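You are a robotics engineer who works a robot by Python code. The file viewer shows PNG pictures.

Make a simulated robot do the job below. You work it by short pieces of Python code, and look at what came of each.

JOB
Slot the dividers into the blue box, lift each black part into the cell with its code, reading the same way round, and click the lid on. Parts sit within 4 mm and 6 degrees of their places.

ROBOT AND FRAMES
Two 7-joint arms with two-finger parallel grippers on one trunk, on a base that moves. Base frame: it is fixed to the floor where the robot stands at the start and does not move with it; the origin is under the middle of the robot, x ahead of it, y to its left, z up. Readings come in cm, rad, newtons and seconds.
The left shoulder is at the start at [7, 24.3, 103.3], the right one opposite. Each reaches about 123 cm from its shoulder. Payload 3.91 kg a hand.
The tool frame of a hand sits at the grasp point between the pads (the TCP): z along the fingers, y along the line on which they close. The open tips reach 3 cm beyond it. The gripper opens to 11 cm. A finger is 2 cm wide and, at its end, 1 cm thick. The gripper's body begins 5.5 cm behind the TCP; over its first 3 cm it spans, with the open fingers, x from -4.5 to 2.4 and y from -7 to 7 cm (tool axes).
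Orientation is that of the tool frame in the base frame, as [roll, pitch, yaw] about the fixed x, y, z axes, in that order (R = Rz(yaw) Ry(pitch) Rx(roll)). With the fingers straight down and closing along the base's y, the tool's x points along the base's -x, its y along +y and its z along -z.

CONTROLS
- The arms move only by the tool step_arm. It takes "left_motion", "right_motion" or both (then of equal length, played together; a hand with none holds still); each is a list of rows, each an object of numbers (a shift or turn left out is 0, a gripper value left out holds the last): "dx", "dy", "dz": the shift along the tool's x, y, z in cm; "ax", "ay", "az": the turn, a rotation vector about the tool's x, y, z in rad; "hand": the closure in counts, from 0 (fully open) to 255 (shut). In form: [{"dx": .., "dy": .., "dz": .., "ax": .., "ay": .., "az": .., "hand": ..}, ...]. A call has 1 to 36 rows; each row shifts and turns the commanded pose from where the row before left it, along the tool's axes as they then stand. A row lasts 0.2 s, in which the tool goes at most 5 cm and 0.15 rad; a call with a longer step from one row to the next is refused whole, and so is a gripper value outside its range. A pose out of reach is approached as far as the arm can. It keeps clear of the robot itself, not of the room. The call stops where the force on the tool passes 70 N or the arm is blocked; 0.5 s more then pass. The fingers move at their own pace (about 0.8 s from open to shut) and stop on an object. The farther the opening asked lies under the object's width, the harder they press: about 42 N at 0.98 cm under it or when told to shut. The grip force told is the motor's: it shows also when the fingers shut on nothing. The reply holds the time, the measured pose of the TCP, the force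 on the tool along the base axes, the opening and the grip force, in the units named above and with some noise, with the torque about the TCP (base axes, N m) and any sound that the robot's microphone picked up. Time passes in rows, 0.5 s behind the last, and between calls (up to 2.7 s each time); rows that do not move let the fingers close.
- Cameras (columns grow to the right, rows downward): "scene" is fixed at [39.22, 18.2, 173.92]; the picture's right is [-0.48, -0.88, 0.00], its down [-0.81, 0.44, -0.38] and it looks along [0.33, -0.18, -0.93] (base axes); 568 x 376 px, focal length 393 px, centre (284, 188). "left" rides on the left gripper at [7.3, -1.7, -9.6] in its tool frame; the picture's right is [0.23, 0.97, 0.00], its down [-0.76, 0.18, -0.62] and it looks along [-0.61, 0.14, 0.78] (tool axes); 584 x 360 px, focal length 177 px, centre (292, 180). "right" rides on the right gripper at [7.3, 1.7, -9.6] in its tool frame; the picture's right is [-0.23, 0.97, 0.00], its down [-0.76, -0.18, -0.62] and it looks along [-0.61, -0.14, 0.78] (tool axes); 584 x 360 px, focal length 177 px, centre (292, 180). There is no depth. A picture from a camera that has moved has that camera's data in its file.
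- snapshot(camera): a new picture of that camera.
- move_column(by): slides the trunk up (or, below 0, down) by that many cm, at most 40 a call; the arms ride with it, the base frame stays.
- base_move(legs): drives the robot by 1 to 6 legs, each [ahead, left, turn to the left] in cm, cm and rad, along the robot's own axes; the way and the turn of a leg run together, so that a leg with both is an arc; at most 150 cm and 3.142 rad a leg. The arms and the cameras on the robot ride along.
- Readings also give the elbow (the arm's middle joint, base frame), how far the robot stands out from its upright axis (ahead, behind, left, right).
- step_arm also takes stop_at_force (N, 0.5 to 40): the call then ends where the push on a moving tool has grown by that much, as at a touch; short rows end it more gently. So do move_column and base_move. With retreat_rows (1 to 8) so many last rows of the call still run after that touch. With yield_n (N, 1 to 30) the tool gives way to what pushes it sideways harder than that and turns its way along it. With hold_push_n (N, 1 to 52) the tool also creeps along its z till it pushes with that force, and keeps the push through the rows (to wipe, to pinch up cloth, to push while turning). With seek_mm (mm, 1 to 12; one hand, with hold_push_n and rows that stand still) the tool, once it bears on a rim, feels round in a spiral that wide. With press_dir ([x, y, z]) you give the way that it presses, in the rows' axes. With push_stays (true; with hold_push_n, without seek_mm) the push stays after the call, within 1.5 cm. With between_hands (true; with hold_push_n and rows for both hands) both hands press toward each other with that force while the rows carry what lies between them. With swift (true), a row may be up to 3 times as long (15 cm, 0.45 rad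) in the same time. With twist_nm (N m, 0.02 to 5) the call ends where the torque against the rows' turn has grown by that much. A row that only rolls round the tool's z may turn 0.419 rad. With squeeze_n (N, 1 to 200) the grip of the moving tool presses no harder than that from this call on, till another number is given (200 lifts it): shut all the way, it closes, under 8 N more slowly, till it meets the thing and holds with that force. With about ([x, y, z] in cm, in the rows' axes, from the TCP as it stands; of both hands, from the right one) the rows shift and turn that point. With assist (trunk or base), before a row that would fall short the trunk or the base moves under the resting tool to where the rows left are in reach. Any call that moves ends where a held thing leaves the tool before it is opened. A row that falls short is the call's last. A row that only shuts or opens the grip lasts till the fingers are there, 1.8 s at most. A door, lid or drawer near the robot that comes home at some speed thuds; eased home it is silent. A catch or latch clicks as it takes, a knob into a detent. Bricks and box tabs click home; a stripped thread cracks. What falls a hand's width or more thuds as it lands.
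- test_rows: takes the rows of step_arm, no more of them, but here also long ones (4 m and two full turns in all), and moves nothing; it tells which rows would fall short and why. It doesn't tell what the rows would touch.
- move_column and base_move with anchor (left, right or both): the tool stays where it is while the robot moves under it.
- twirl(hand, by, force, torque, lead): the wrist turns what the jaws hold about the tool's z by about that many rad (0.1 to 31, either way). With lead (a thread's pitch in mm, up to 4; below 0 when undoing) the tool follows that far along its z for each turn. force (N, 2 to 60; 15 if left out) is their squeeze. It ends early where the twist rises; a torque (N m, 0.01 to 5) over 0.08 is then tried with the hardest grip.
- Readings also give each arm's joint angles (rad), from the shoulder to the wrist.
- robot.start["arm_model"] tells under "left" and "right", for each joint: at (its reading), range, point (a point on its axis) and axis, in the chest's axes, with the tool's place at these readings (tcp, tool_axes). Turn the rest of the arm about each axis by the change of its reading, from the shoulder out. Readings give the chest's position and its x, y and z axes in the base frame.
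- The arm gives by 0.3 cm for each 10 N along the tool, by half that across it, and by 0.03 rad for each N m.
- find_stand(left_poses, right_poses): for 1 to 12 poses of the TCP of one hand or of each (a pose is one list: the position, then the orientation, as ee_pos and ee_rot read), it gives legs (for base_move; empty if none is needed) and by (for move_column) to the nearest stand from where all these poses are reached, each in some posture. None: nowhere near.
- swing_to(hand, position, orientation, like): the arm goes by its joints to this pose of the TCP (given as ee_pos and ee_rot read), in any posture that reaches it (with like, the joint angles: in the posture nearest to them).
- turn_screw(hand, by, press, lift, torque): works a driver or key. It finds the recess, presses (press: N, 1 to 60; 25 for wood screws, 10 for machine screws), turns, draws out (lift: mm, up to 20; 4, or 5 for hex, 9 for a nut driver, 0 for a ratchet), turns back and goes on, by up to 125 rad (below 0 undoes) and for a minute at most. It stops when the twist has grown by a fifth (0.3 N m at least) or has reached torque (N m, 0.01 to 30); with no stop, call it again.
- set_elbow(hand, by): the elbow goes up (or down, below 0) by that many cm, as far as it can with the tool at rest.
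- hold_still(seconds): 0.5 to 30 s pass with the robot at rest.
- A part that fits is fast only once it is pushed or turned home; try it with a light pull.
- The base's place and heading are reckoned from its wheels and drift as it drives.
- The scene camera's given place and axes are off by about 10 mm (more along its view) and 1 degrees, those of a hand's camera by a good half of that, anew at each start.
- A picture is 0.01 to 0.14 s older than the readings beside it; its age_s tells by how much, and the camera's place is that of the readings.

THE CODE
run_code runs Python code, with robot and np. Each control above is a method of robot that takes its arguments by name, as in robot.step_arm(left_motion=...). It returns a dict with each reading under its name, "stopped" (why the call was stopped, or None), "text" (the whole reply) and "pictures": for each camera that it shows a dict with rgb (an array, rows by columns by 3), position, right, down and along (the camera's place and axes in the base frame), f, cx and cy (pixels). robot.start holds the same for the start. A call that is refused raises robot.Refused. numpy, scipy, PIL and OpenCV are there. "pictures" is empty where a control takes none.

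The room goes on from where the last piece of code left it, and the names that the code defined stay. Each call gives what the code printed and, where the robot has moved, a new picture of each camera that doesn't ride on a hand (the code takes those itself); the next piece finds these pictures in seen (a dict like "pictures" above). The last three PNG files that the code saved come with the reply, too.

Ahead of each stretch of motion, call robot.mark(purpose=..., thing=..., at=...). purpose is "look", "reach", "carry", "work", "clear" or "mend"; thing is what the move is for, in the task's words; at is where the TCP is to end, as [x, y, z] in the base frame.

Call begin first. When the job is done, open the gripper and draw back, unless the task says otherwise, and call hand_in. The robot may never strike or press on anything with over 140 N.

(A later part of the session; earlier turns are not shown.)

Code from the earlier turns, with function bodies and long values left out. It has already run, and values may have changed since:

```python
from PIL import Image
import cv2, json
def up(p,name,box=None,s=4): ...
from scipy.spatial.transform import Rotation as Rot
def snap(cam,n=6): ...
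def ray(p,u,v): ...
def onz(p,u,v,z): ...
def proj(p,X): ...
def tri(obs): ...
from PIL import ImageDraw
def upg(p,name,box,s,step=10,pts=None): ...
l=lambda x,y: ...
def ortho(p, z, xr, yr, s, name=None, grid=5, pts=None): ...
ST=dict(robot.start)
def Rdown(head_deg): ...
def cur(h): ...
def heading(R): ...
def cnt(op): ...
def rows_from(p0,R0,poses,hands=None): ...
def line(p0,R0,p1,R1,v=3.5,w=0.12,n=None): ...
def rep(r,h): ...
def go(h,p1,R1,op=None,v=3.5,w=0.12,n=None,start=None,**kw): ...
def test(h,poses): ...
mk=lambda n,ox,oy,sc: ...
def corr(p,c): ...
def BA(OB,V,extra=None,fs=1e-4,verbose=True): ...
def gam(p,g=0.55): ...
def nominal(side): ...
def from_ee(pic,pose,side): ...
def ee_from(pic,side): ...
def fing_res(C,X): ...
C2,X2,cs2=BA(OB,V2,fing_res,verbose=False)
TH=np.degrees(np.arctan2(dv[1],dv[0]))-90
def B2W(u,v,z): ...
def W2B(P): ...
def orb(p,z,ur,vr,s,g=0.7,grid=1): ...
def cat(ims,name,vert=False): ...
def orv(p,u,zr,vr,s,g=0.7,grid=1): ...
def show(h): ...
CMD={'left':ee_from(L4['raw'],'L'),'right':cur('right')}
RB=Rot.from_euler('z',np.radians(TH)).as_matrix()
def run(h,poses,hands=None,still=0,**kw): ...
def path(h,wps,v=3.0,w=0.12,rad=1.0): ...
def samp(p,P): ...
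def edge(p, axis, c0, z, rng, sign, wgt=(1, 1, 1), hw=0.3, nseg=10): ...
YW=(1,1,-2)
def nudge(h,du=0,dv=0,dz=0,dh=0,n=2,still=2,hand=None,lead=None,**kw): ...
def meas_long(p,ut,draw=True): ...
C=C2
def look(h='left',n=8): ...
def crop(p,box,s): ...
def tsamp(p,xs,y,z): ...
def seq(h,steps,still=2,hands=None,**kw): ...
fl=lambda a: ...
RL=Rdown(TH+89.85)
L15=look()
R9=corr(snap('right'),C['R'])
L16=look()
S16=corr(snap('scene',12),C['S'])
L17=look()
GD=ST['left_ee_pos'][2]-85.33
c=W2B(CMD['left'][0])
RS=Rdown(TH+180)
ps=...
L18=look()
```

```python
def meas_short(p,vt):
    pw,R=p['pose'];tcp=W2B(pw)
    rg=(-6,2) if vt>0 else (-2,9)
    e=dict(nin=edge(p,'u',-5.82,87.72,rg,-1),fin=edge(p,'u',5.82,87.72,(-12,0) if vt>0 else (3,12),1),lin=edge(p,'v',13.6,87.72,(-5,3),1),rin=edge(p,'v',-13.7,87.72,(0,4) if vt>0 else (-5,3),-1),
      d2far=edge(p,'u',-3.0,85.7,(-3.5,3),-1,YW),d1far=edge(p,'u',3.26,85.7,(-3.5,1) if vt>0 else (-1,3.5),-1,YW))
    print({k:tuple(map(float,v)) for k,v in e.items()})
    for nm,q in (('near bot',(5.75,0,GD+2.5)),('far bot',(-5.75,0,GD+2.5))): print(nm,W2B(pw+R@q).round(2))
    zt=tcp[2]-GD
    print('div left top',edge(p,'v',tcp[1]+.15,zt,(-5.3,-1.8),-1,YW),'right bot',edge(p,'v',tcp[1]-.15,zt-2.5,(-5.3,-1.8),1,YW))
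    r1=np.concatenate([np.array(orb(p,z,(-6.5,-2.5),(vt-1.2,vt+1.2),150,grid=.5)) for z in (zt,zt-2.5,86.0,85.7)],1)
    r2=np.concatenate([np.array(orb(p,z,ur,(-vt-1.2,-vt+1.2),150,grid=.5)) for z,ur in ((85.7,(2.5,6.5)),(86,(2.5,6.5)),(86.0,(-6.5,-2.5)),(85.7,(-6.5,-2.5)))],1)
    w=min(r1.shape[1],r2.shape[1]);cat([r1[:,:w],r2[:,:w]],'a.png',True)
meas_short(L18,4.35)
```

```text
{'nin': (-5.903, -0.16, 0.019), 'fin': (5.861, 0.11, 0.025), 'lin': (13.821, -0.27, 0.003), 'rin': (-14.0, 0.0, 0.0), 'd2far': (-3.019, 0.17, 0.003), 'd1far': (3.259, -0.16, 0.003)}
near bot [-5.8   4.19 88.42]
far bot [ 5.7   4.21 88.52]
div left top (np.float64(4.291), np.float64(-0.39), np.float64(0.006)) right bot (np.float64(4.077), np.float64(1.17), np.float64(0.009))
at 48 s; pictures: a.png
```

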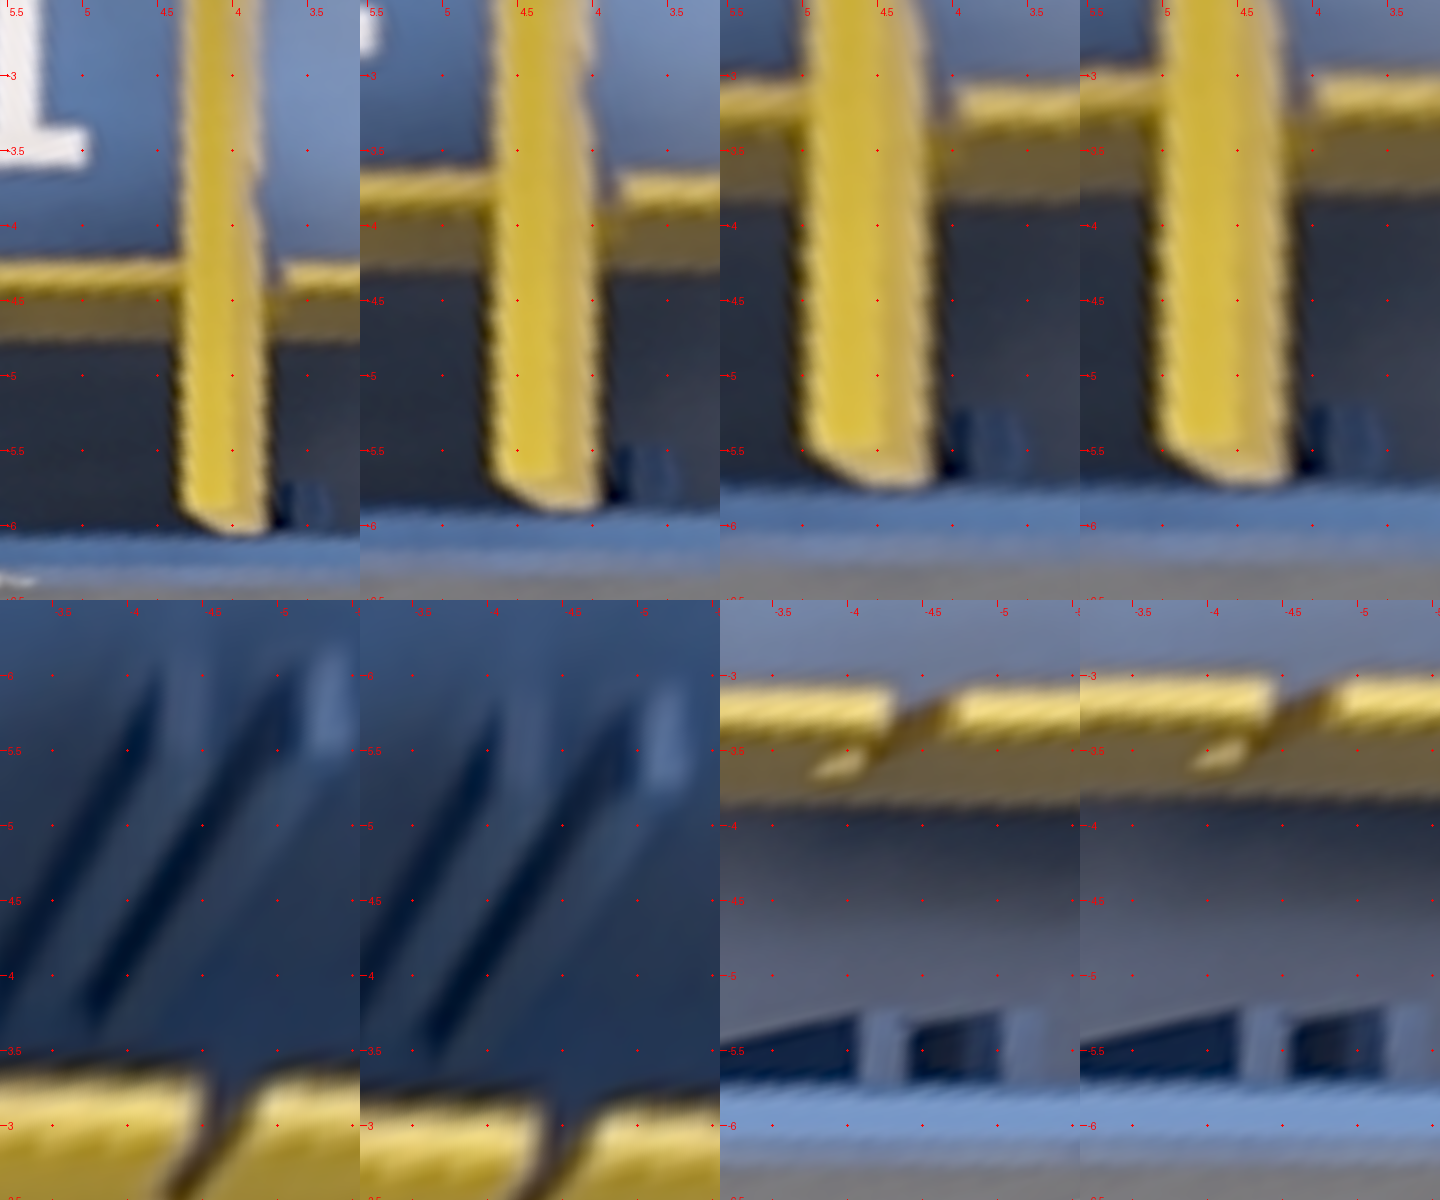

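```python
def seq(h,steps,still=2,hands=None,**kw):
    p,R=CMD[h];ps=[]
    for s_ in steps:
        p=p+RB@np.array(s_[:3],float)
        if len(s_)>3:R=Rot.from_euler('z',np.radians(s_[3])).as_matrix()@R
        if len(s_)>4:R=Rot.from_rotvec(RB@np.array([s_[5],-s_[4],0])).as_matrix()@R   # change of tool z's (u,v) parts
        ps.append((p,R))
    return run(h,ps,hands,still=still,**kw)
r=seq('left',[(0.13,0.04,-0.15,-0.1,-0.007,-0.002),(0,0,-0.15),(0,0,-0.15)]+[(0,0,-0.15)]*4+[(0,0,-0.27)]*4,stop_at_force=3)
L19=look();meas_short(L19,4.35)
```

```text
left t 50.4 pos [74.79 18.34 90.09] head -172.40 z [-0.0052  0.0009 -1.    ] F [-0.2, 0.7, -0.9] T [0.0, -0.01, 0.0] open 0.2 grip 42.1 stopped None
{'left_mean force': [-0.06, -0.29, 0.0], 'right_mean force': [-0.22, -0.53, -0.08], "left joints allow a turn about the tool's z of": [4.189, -1.745]}
  cmd [ 0.13  4.39 90.07] head 179.90 [-0.007 -0.002 -1.   ]
  box frame [ 0.25  4.34 90.09] head -179.90 z [-0.005   0.0016 -1.    ]
{'nin': (-5.722, -0.5, 0.029), 'fin': (6.106, 0.79, 0.033), 'lin': (13.89, -0.0, 0.0), 'rin': (-13.573, -4.91, 0.08), 'd2far': (-2.865, -0.13, 0.003), 'd1far': (3.395, 0.1, 0.006)}
near bot [-5.52  4.34 86.25]
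far bot [ 5.98  4.36 86.19]
div left top (np.float64(4.456), np.float64(-0.51), np.float64(0.005)) right bot (np.float64(4.218), np.float64(1.08), np.float64(0.014))
at 50 s; pictures: scene, a.png
```

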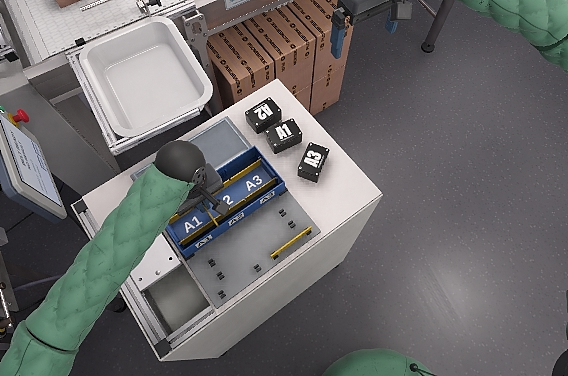

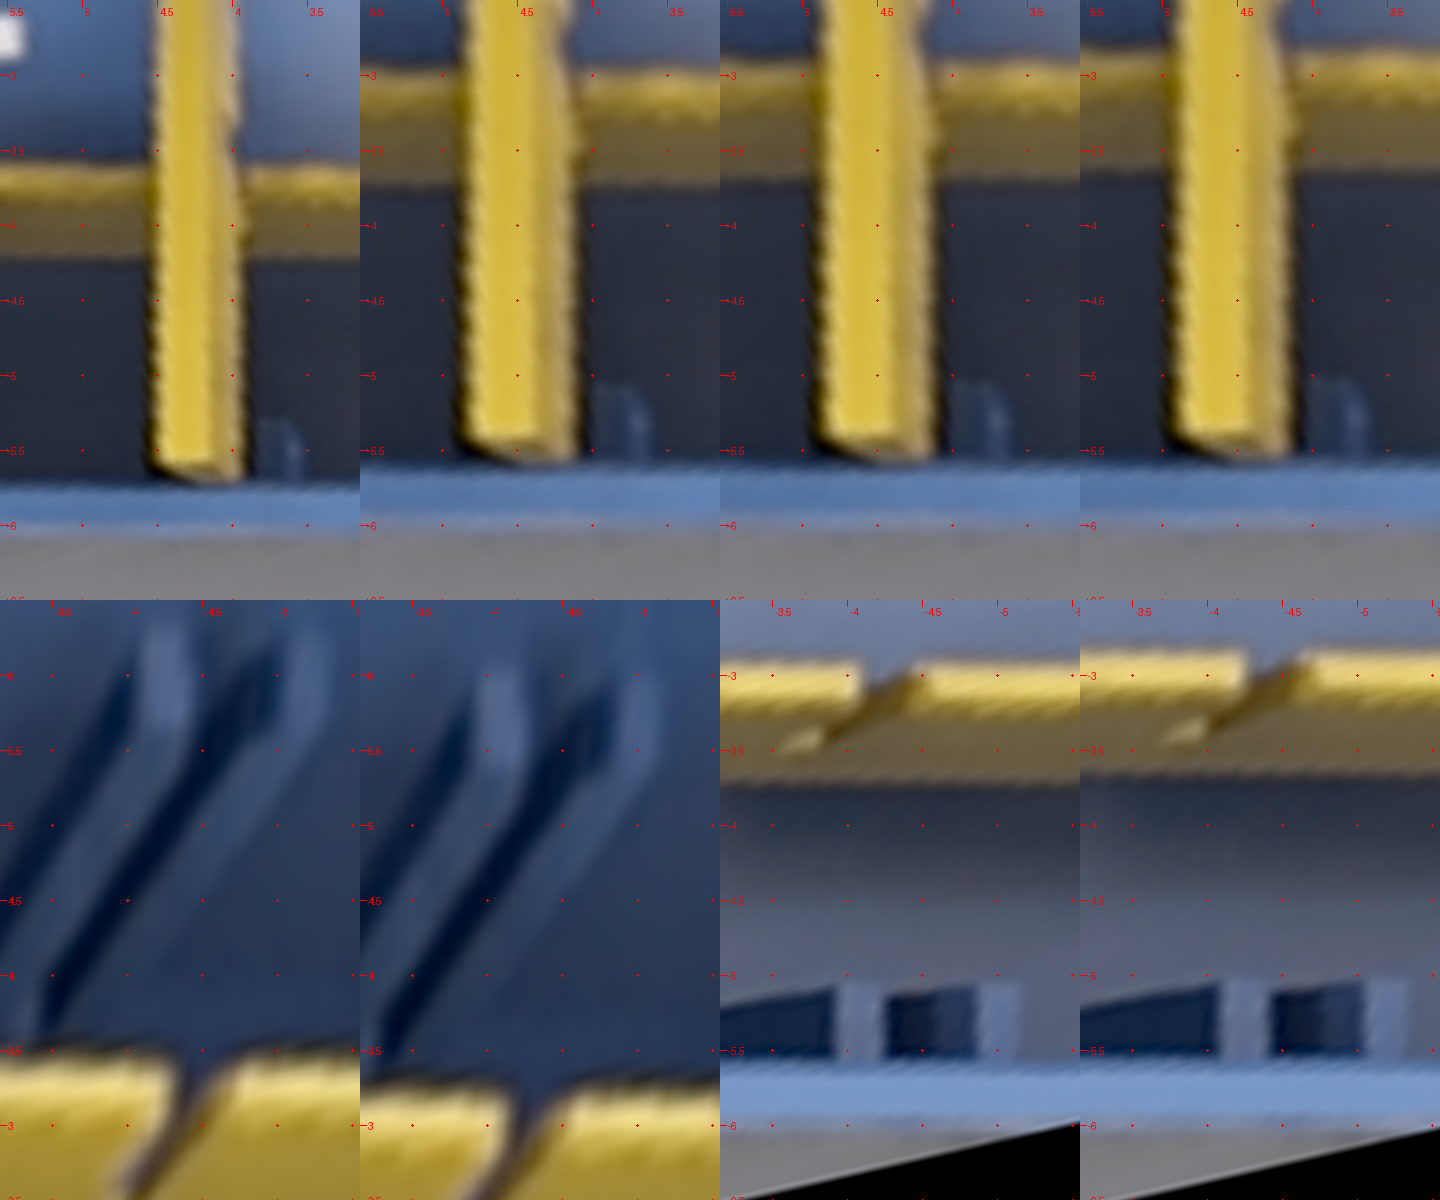

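```python
r=seq('left',[(-0.03,-0.01,-0.1)]+[(0,0,-0.15)]*21+[(0,0,-0.1)]*3,stop_at_force=6)
L20=look();upg(gam(L20,.7),'l.png',(0,0,584,240),2.6,20)
print(GD)
```

```text
left t 55.7 pos [74.72 18.3  87.11] head -172.46 z [-0.0011  0.0005 -1.    ] F [0.5, 0.5, 1.1] T [0.04, -0.1, -0.02] open 0.2 grip 41.6 stopped stopped in row 24 (left hand): the force on the tool changed by as much as was asked; the commanded pose now lies on the row's line, as far along as the tool got
{"left joints allow a turn about the tool's z of": [4.189, -1.745], 'stopped in row 24 (left hand)': "the force on the tool changed by as much as was asked; the commanded pose now lies on the row's line, as far along as the tool got"}
  cmd [ 0.18  4.31 87.11] head -179.96 [-0.001   0.0006 -1.    ]
  box frame [ 0.18  4.31 87.11] head -179.96 z [-0.001   0.0006 -1.    ]
1.3700000000000045
at 56 s; pictures: scene, l.png
```

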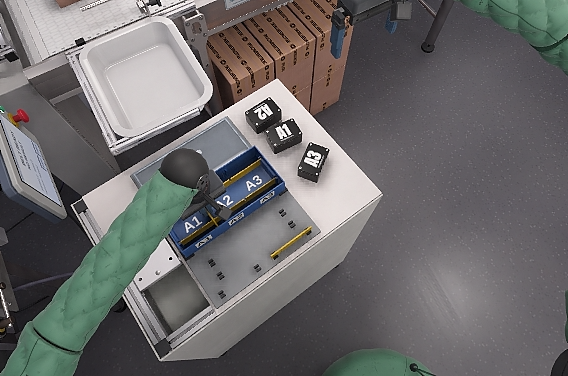

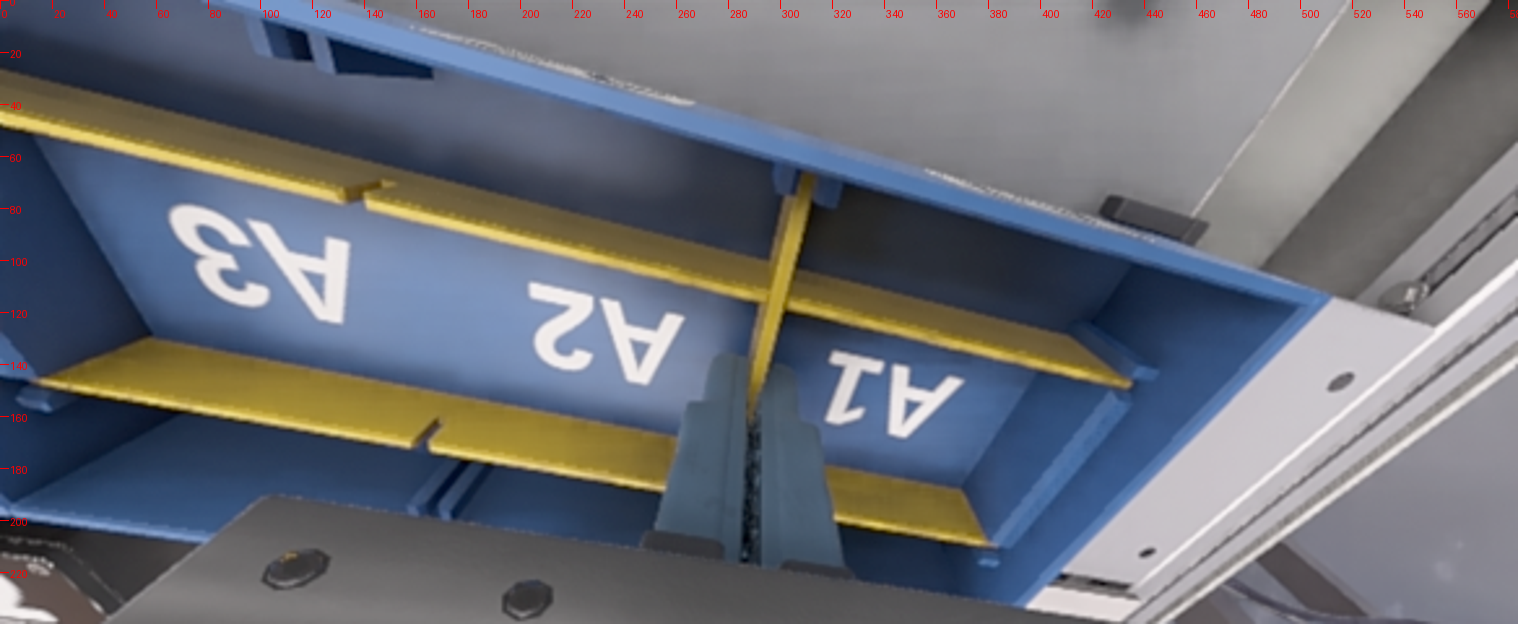

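```python
robot.mark(purpose='clear',thing='short divider',at=fl(B2W(0.18,4.31,92.4)))
r=seq('left',[(0,0,0),(0,0,0)],hands=[cnt(1.7),cnt(1.7)],still=0)
robot.mark(purpose='reach',thing='second short divider',at=fl(B2W(-17.8,-7.1,86.7)))
c=W2B(CMD['left'][0])
ps=path('left',[(B2W(c[0],c[1],89.5),RS),(B2W(c[0]-.6,c[1]-.4,92.5),Rdown(TH+174)),(B2W(-17.5,-6.9,92.5),Rdown(TH+94)),(B2W(-17.8,-7.1,89.3),RL)],v=2.8,w=0.125)
r=run('left',ps,still=2)
L21=look();upg(gam(L21,.7),'l.png',(0,0,584,240),2.6,20)
cat([orb(L21,85.33,(-20,-15),(-16,2),80)],'a.png')
```

```text
left t 56.5 pos [74.71 18.31 87.  ] head -172.57 z [-0.0031  0.0002 -1.    ] F [0.0, 0.1, -1.3] T [0.0, -0.02, 0.0] open 1.69 grip 0.0 stopped None
{'left_mean force': [-0.03, 0.39, 0.59], 'right_mean force': [0.0, -0.09, -0.34], "left joints allow a turn about the tool's z of": [4.189, -1.745]}
  cmd [ 0.18  4.31 87.11] head -179.96 [-0.001   0.0006 -1.    ]
  box frame [ 0.17  4.32 87.  ] head 179.93 z [-0.003   0.0006 -1.    ]
left t 61.0 pos [58.27  4.72 89.41] head 97.29 z [-0.0034 -0.0014 -1.    ] F [0.7, 0.0, 0.5] T [0.01, 0.01, 0.0] open 1.69 grip 0.1 stopped None
{'left_mean force': [-0.2, -0.25, 0.05], 'right_mean force': [-0.25, -0.05, -0.25], "left joints allow a turn about the tool's z of": [2.967, -2.967]}
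  cmd [-17.8  -7.1  89.3] head 89.85 [ 0.  0. -1.]
  box frame [-17.9   -7.    89.41] head 89.79 z [-0.0036 -0.001  -1.    ]
at 61 s; pictures: scene, l.png, a.png
```

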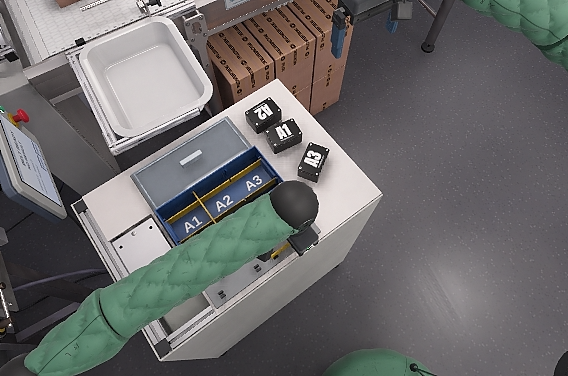

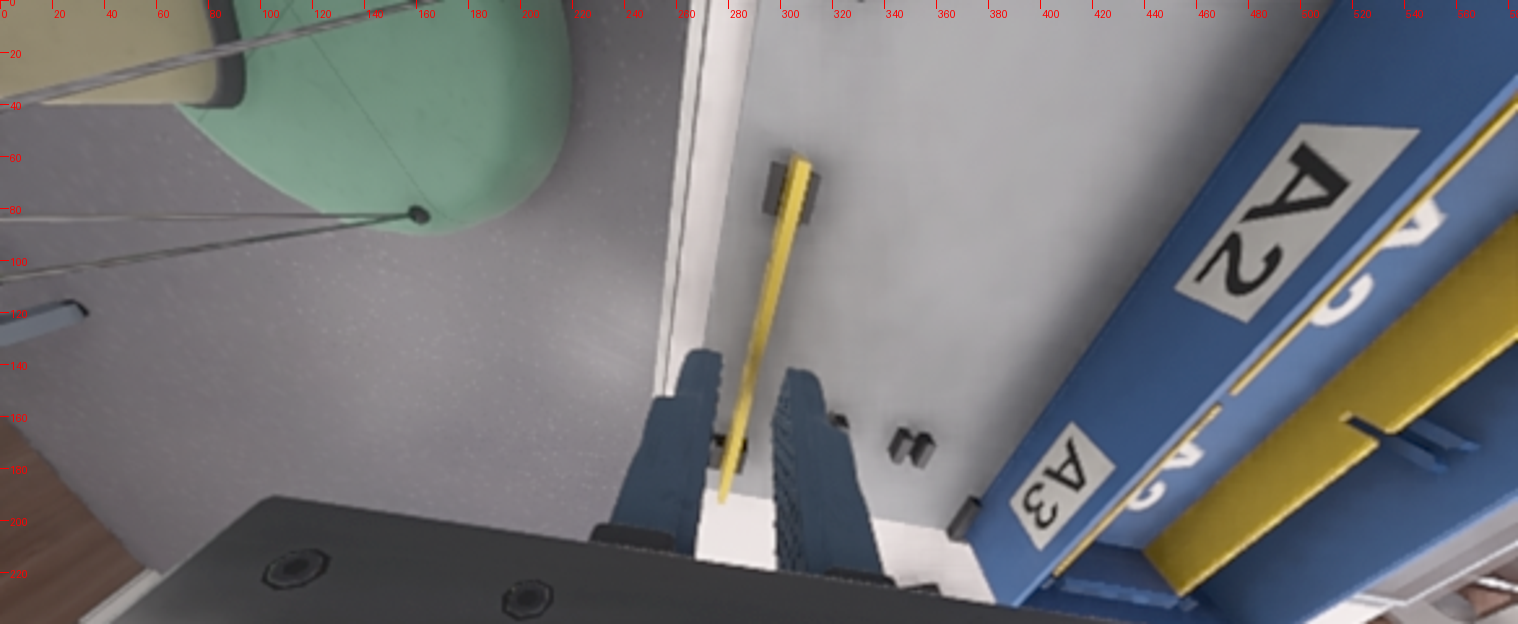

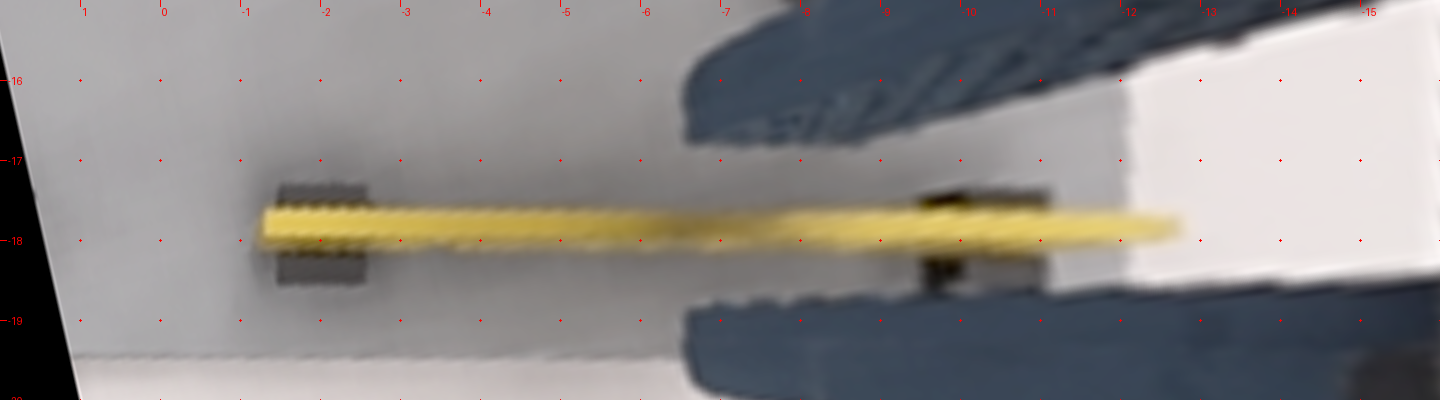

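```python
r=seq('left',[(0.1,-0.02,-1.0),(0,0,-1.0),(0,0,-0.68),(0,0,0)]+[(0,0,0)]*4,hands=[None]*4+[255]*4,still=1)
L22=look()
assert 0.1<ST['left_opening']<0.45
GD=ST['left_ee_pos'][2]-85.33
robot.mark(purpose='carry',thing='second short divider',at=fl(B2W(0.1,-4.4,87.1)))
c=W2B(CMD['left'][0])
ps=path('left',[(B2W(c[0],c[1],88.7),RL),(B2W(-15.5,-6.8,93.3),Rdown(TH+105)),(B2W(-1.5,-4.5,93.3),Rdown(TH+175)),(B2W(0.1,-4.35,92.2),RS)],v=2.5,w=0.125)
r=run('left',ps,still=3)
L23=look();upg(gam(L23,.7),'l.png',(0,0,584,240),2.6,20)
meas_short(L23,-4.4)
```

```text
left t 63.5 pos [58.44  4.52 86.82] head 97.29 z [-0.0057  0.0003 -1.    ] F [0.4, 0.7, 0.5] T [0.03, -0.02, -0.01] open 0.22 grip 41.7 stopped None
{'left_mean force': [-0.09, -0.15, -0.01], 'right_mean force': [0.26, 0.02, 0.13], "left joints allow a turn about the tool's z of": [2.967, -2.967]}
  cmd [-17.7   -7.12  86.62] head 89.85 [ 0.  0. -1.]
  box frame [-17.76  -7.22  86.82] head 89.79 z [-0.0056  0.001  -1.    ]
left t 67.6 pos [75.74  9.76 92.29] head -172.69 z [ 0.0011 -0.0005 -1.    ] F [1.2, 0.0, -0.7] T [0.02, 0.0, -0.01] open 0.22 grip 42.2 stopped None
{'left_mean force': [0.11, 0.14, -0.05], 'right_mean force': [0.08, -0.08, 0.1], "left joints allow a turn about the tool's z of": [4.189, -1.745]}
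  cmd [ 0.1  -4.35 92.2 ] head 180.00 [ 0.  0. -1.]
  box frame [ 0.07 -4.29 92.29] head 179.81 z [ 0.001  -0.0006 -1.    ]
{'nin': (-5.796, 0.15, 0.007), 'fin': (5.918, 0.51, 0.063), 'lin': (13.831, -0.2, 0.008), 'rin': (-13.839, 0.08, 0.003), 'd2far': (-2.937, 0.26, 0.005), 'd1far': (3.278, 0.63, 0.019)}
near bot [-5.67 -4.27 88.29]
far bot [ 5.83 -4.31 88.31]
div left top (np.float64(-4.184), np.float64(-0.84), np.float64(0.005)) right bot (np.float64(-4.377), np.float64(1.22), np.float64(0.016))
at 68 s; pictures: scene, l.png, a.png
```

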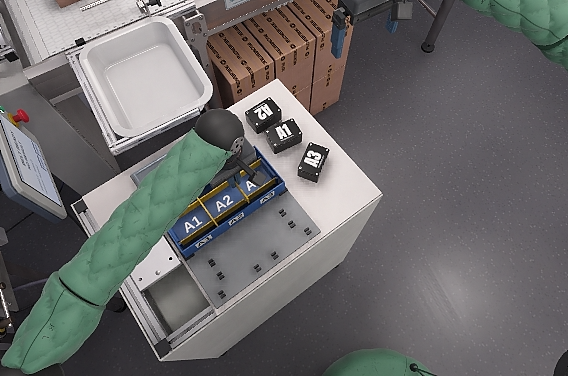

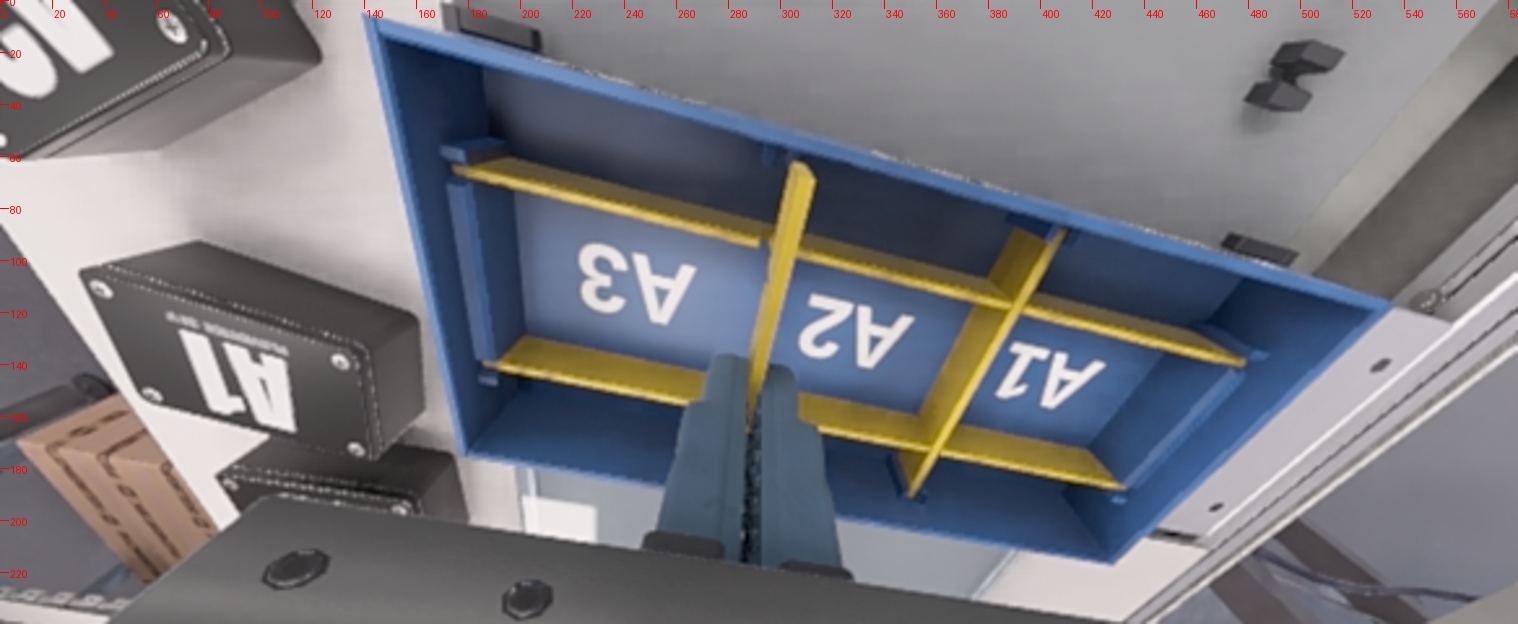

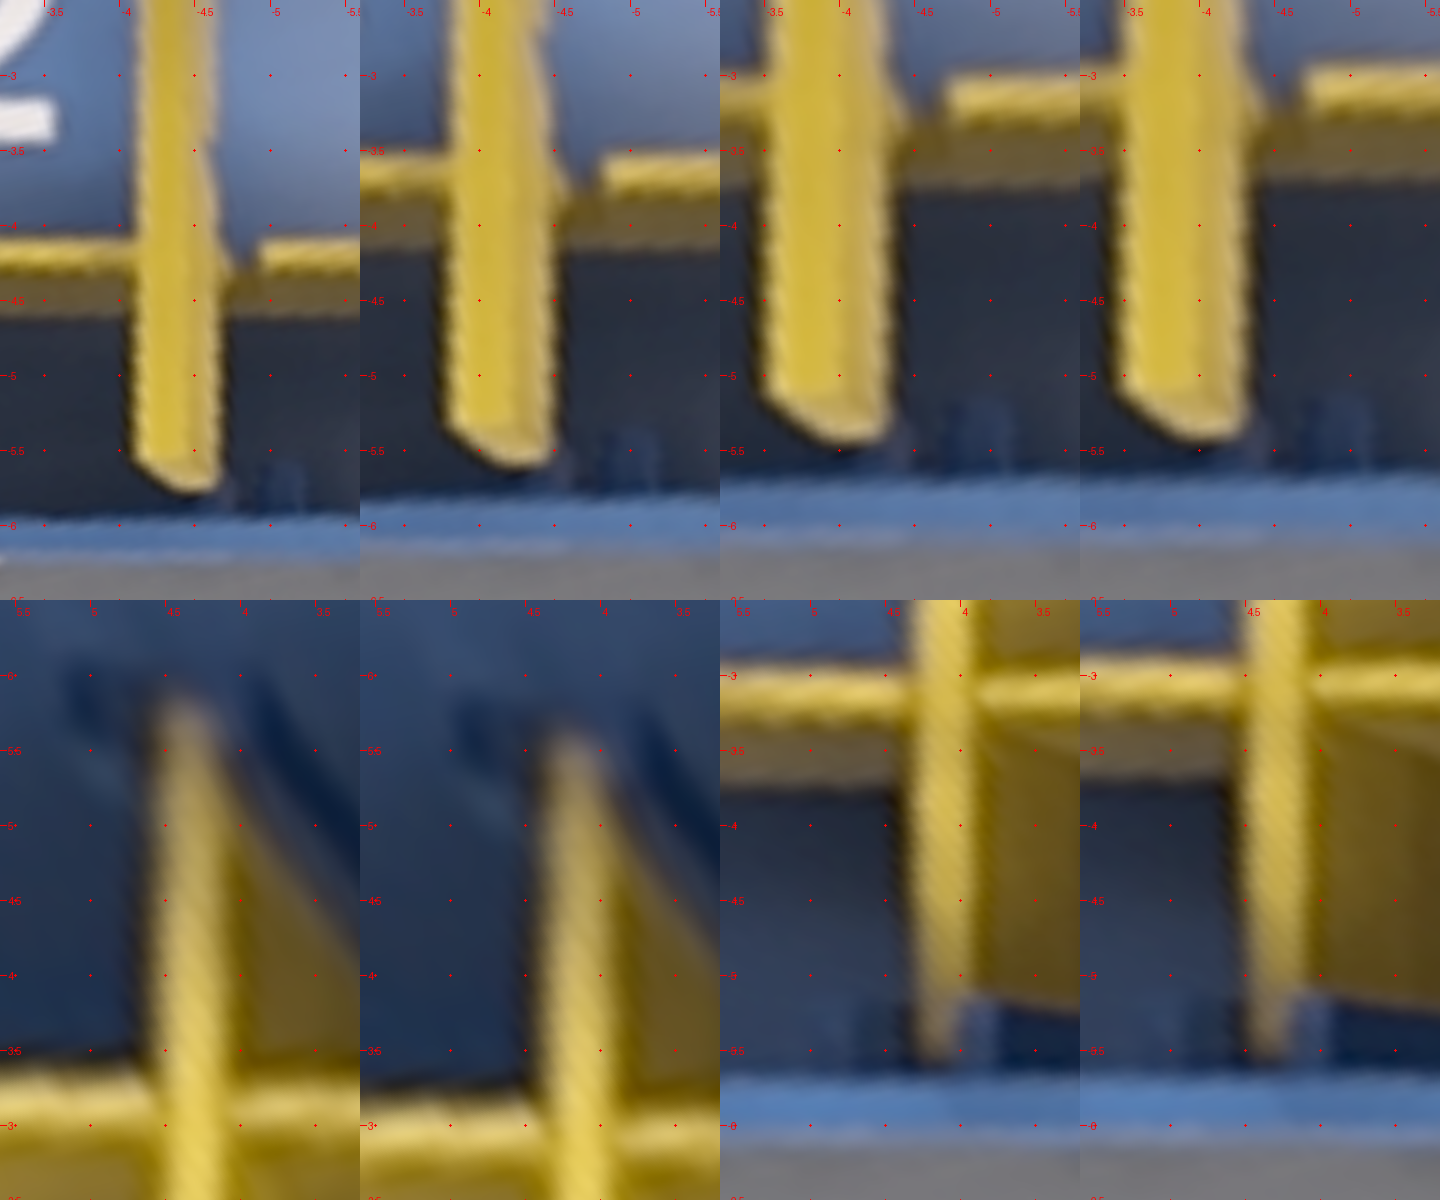

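```python
r=seq('left',[(-0.05,-0.19,-0.12),(0,0,-0.12),(0,0,-0.12)]+[(0,0,-0.15)]*4+[(0,0,-0.27)]*4,stop_at_force=3)
L24=look();meas_short(L24,-4.4)
```

```text
left t 70.4 pos [75.63  9.46 90.16] head -172.80 z [ 0.0008  0.0017 -1.    ] F [0.7, 0.6, -0.4] T [0.0, 0.01, 0.01] open 0.22 grip 42.2 stopped None
{'left_mean force': [0.05, -0.16, -0.4], 'right_mean force': [-0.35, 0.44, 0.12], "left joints allow a turn about the tool's z of": [4.189, -1.745]}
  cmd [ 0.05 -4.54 90.16] head 180.00 [ 0.  0. -1.]
  box frame [-0.07 -4.57 90.16] head 179.70 z [ 0.001   0.0016 -1.    ]
{'nin': (-5.767, 0.23, 0.006), 'fin': (5.875, 0.81, 0.065), 'lin': (13.71, -0.24, 0.011), 'rin': (-13.876, -0.1, 0.003), 'd2far': (-2.937, 0.6, 0.009), 'd1far': (3.286, 0.67, 0.014)}
near bot [-5.82 -4.53 86.16]
far bot [ 5.68 -4.59 86.18]
div left top (np.float64(-4.452), np.float64(-0.82), np.float64(0.004)) right bot (np.float64(-4.683), np.float64(0.75), np.float64(0.017))
at 70 s; pictures: scene, a.png
```

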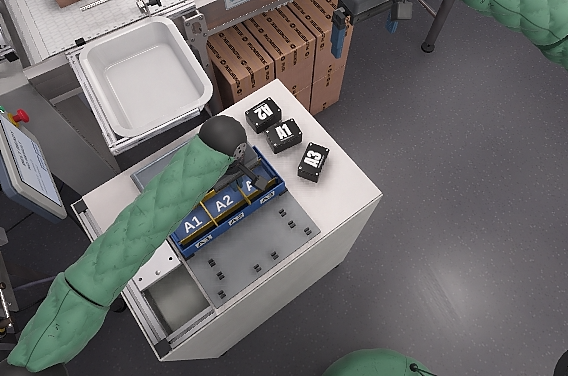

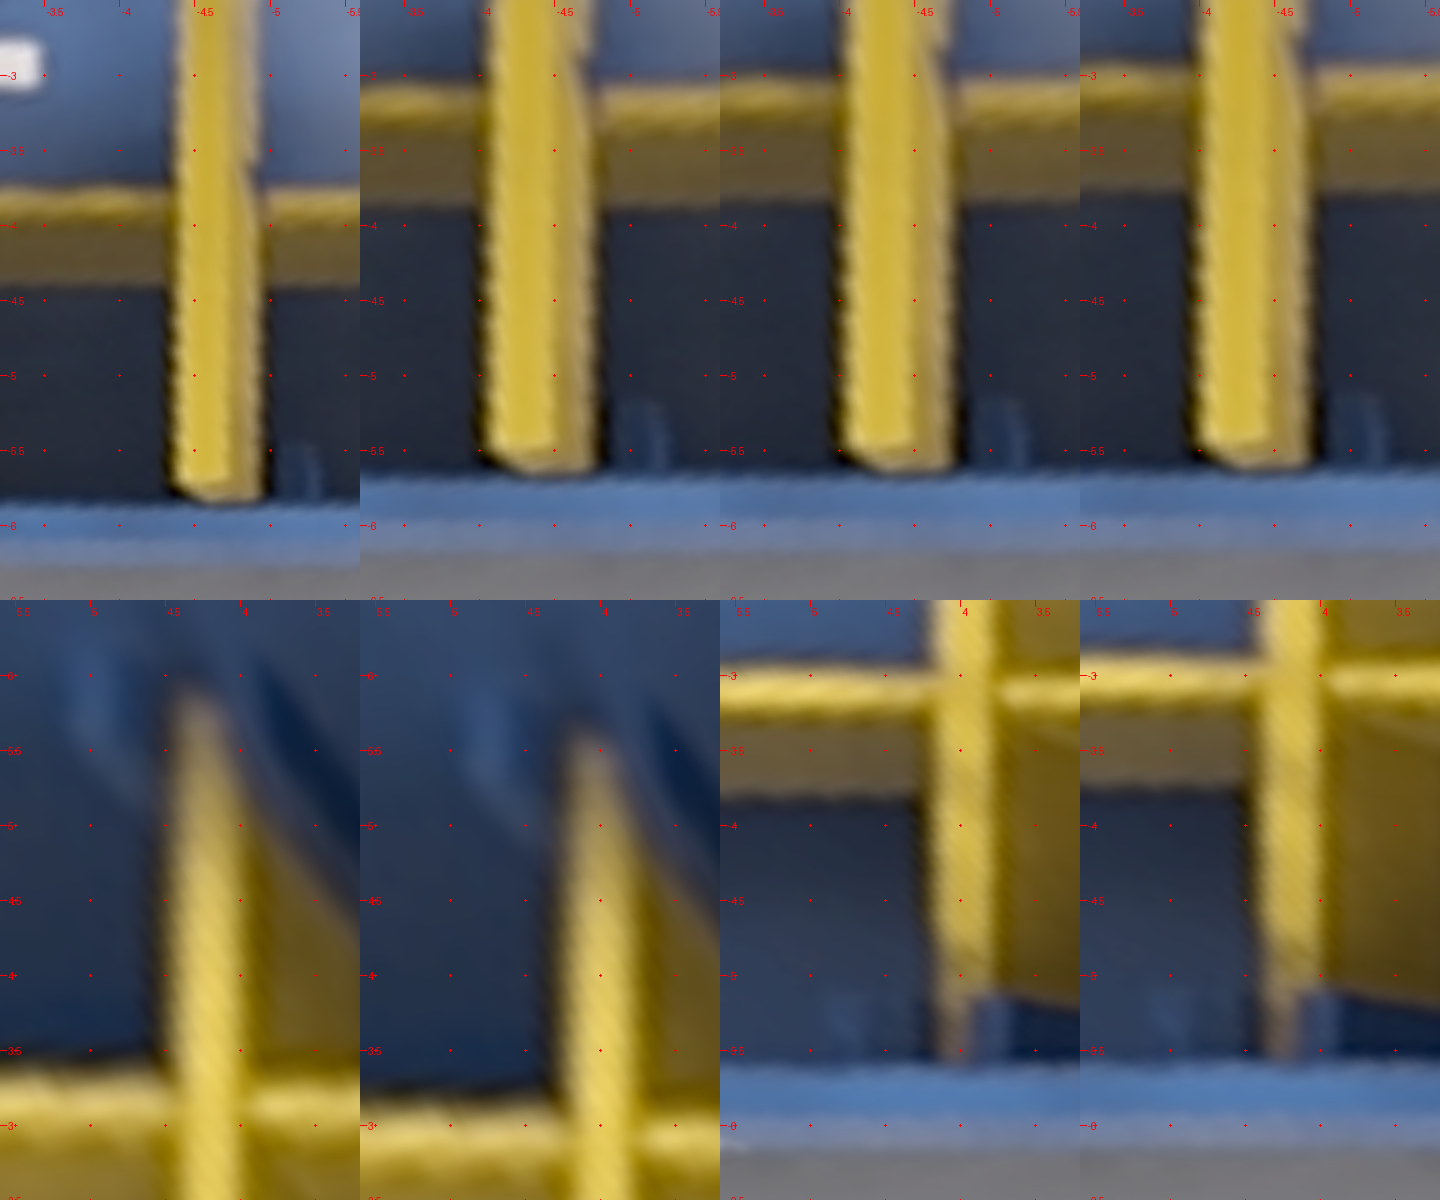

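```python
r=seq('left',[(0.03,-0.02,-0.1)]+[(0,0,-0.15)]*6+[(0,0,-0.22)]*9+[(0,0,-0.12)]*5,stop_at_force=6)
L25=look();upg(gam(L25,.7),'l.png',(0,0,584,240),2.6,20)
print(GD)
```

```text
left t 75.0 pos [75.56  9.61 87.15] head -172.69 z [-0.0009 -0.0007 -1.    ] F [0.3, 0.1, 1.6] T [-0.03, 0.05, 0.0] open 0.22 grip 41.7 stopped stopped in row 20 (left hand): the force on the tool changed by as much as was asked; the commanded pose now lies on the row's line, as far along as the tool got
{"left joints allow a turn about the tool's z of": [4.189, -1.745], 'stopped in row 20 (left hand)': "the force on the tool changed by as much as was asked; the commanded pose now lies on the row's line, as far along as the tool got"}
  cmd [-0.12 -4.41 87.15] head 179.81 [-0.001  -0.0006 -1.    ]
  box frame [-0.12 -4.41 87.15] head 179.81 z [-0.001  -0.0006 -1.    ]
1.4899999999999949
at 75 s; pictures: scene, l.png
```

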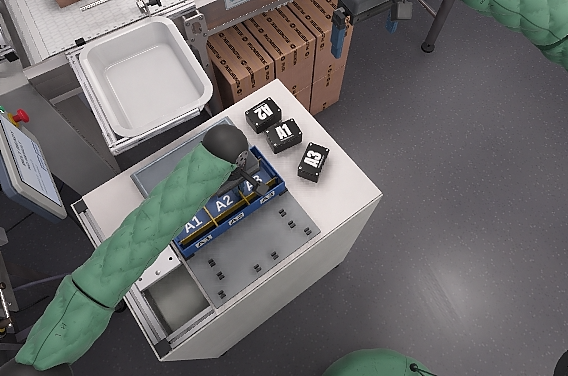

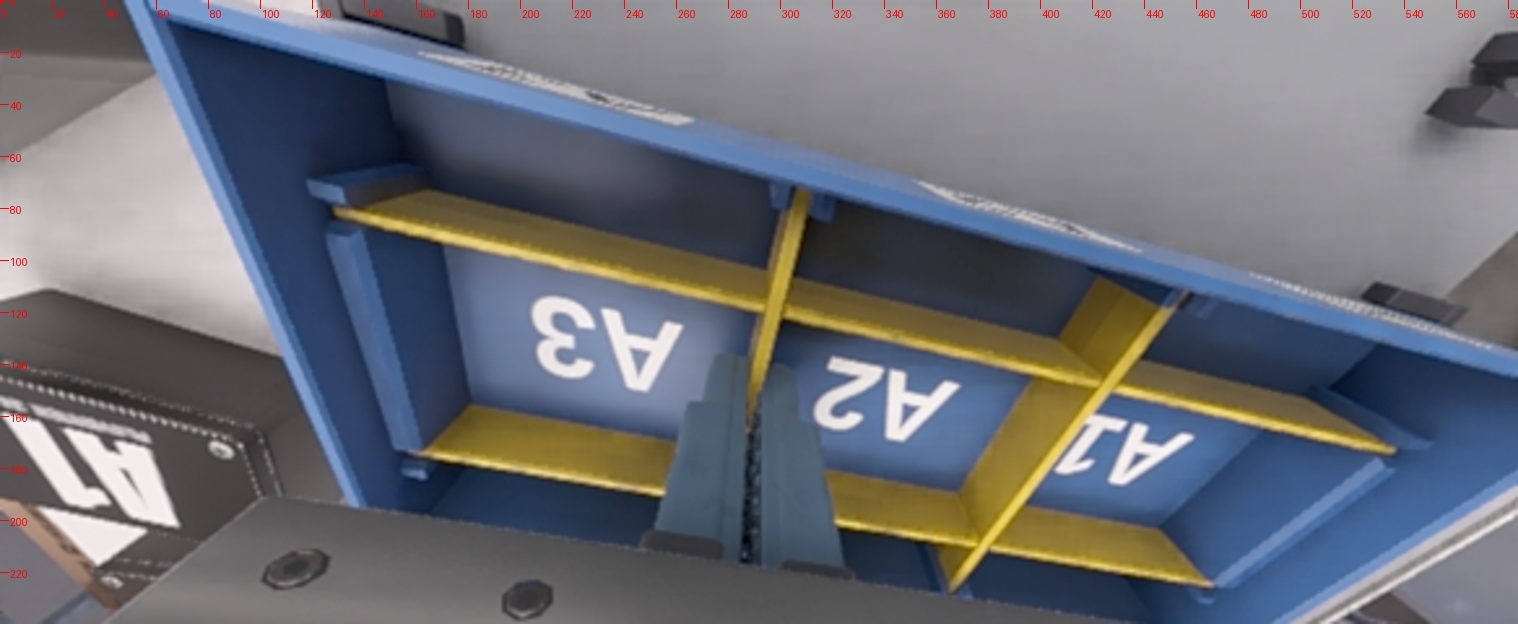

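```python
def orp(p,o,ex,ey,xr,yr,s,g=0.6,grid=1):
    # plane image: right = ex, up = ey
    H=int((yr[1]-yr[0])*s);W=int((xr[1]-xr[0])*s)
    ys=yr[1]-(np.arange(H)+.5)/s; xs=xr[0]+(np.arange(W)+.5)/s
    P=np.array(o)+xs[None,:,None]*np.array(ex)+ys[:,None,None]*np.array(ey)
    uv=proj(p,P.reshape(-1,3)).reshape(H,W,2).astype(np.float32)-.5
    im=Image.fromarray(cv2.remap(gam(p,g)['rgb'],uv[...,0],uv[...,1],cv2.INTER_CUBIC));d=ImageDraw.Draw(im)
    for y in np.arange(np.ceil(yr[0]/grid)*grid,yr[1],grid):
        b=(yr[1]-y)*s;d.text((2,b-5),'%g'%y,fill=(255,0,0))
        for x in np.arange(np.ceil(xr[0]/grid)*grid,xr[1],grid):
            a=(x-xr[0])*s;d.point([(a,b),(a+1,b),(a-1,b),(a,b+1),(a,b-1)],fill=(255,0,0))
    for x in np.arange(np.ceil(xr[0]/grid)*grid,xr[1],grid): d.text(((x-xr[0])*s+2,2),'%g'%x,fill=(255,0,0))
    return im
def frame(a,b,c,d):
    # screws: text top-left, top-right, bottom-right, bottom-left
    P=[X2[k] for k in (a,b,c,d)];o=np.mean(P,0);ex=P[1]+P[2]-P[0]-P[3];ex[2]=0;ex/=np.linalg.norm(ex);return o,ex,np.cross([0,0,1],ex)
PT={'A1':frame('A1fl','A1fr','A1nr','A1nl'),'A2':frame('A2nr','A2nl','A2fl','A2fr'),'A3':frame('A3d','A3a','A3b','A3c')}
for k,(o,ex,ey) in PT.items(): print(k,o.round(2),W2B(o).round(2),'reading dir',np.degrees(np.arctan2(ex[1],ex[0])).round(1),'box reading dir',TH-90)
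o,ex,ey=PT['A1'];Z=np.array([0,0,1.])
cat([orp(L23,o,ex,ey,(-5,5),(-4,4),70),orp(L23,o-2.65*ey,ex,Z,(-5,5),(-6,2),70)],'a.png')
cat([orp(cs2['S0'],*PT[k],(-5,5),(-4,4),50) for k in PT],'b.png')
o,ex,ey=PT['A2']
cat([orp(cs2['L0'],o,ex,ey,(-5,5),(-4,4),70),orp(cs2['L0'],o+4.0*ex,ey,Z,(-5,5),(-6,2),70)],'c.png')
```

```text
A1 [83.6  -7.52 85.94] [  5.61 -22.44  85.94] reading dir -91.4 box reading dir -82.50256416370972
A2 [91.56 -5.96 85.92] [ 13.71 -21.94  85.92] reading dir 97.6 box reading dir -82.50256416370972
A3 [ 73.46 -10.25  85.94] [ -4.79 -23.83  85.94] reading dir -52.2 box reading dir -82.50256416370972
at 75 s; pictures: a.png, b.png, c.png
```

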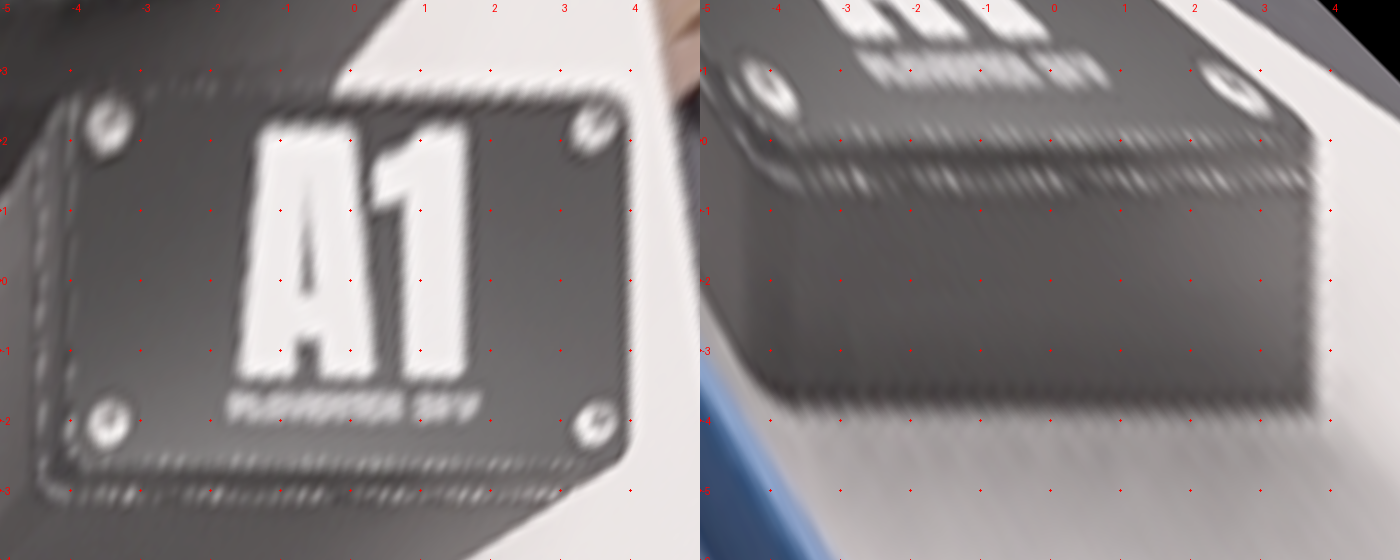

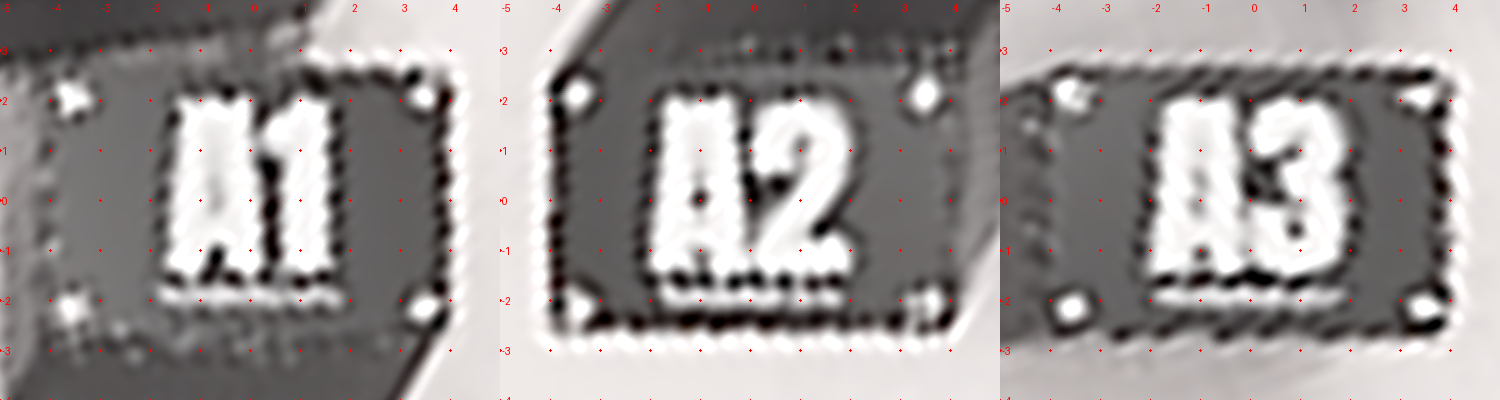

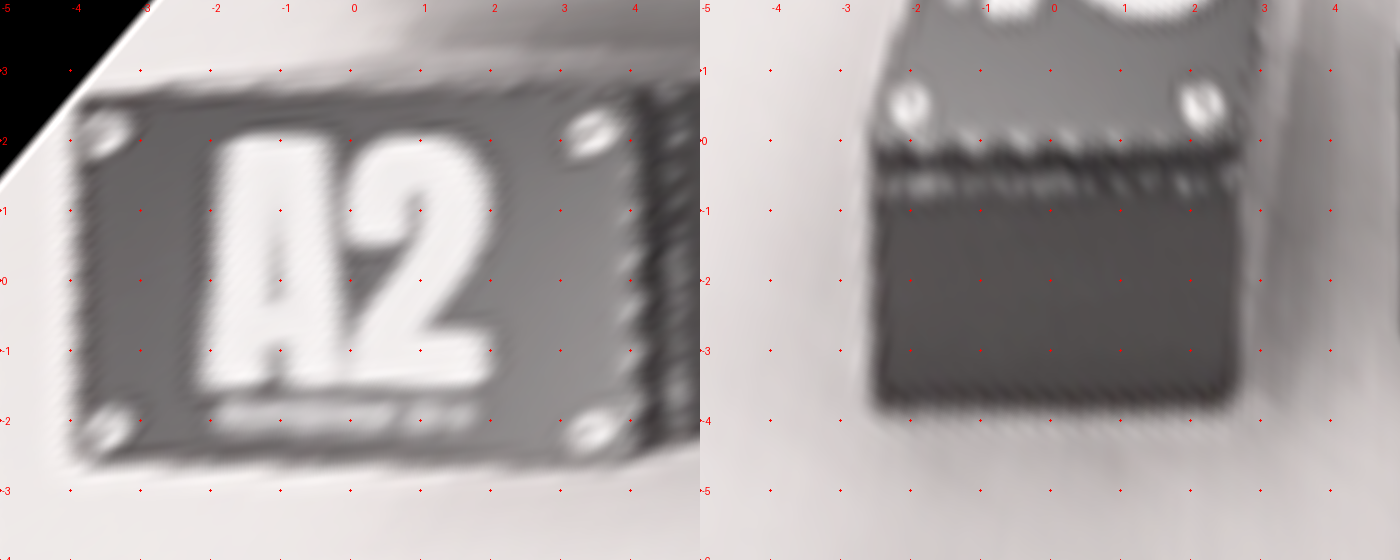

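```python
H=lambda b:Rdown(TH+b)
way=[(B2W(0,-4.4,93),H(180)),(B2W(-4.8,-23.8,93),H(120)),(B2W(-4.8,-23.8,87.8),H(120)),(B2W(-4.8,-23.8,94.6),H(120)),(B2W(0,-8.8,94.6),H(90)),(B2W(0,-8.8,88.9),H(90)),(B2W(5.6,-22.4,93),H(81)),(B2W(5.6,-22.4,87.8),H(81)),(B2W(5.6,-22.4,94.6),H(81)),(B2W(0,8.8,94.6),H(90)),(B2W(0,8.8,88.9),H(90)),(B2W(13.7,-22,93),H(90)),(B2W(13.7,-22,87.8),H(90)),(B2W(13.7,-22,94.6),H(90)),(B2W(7,-11,94.6),H(180)),(B2W(0,0,94.6),H(269.9)),(B2W(0,0,88.9),H(270)),(B2W(14,0,87),H(270))]
test('left',way)
```

```text
every row is in reach
at 75 s; pictures: scene
```

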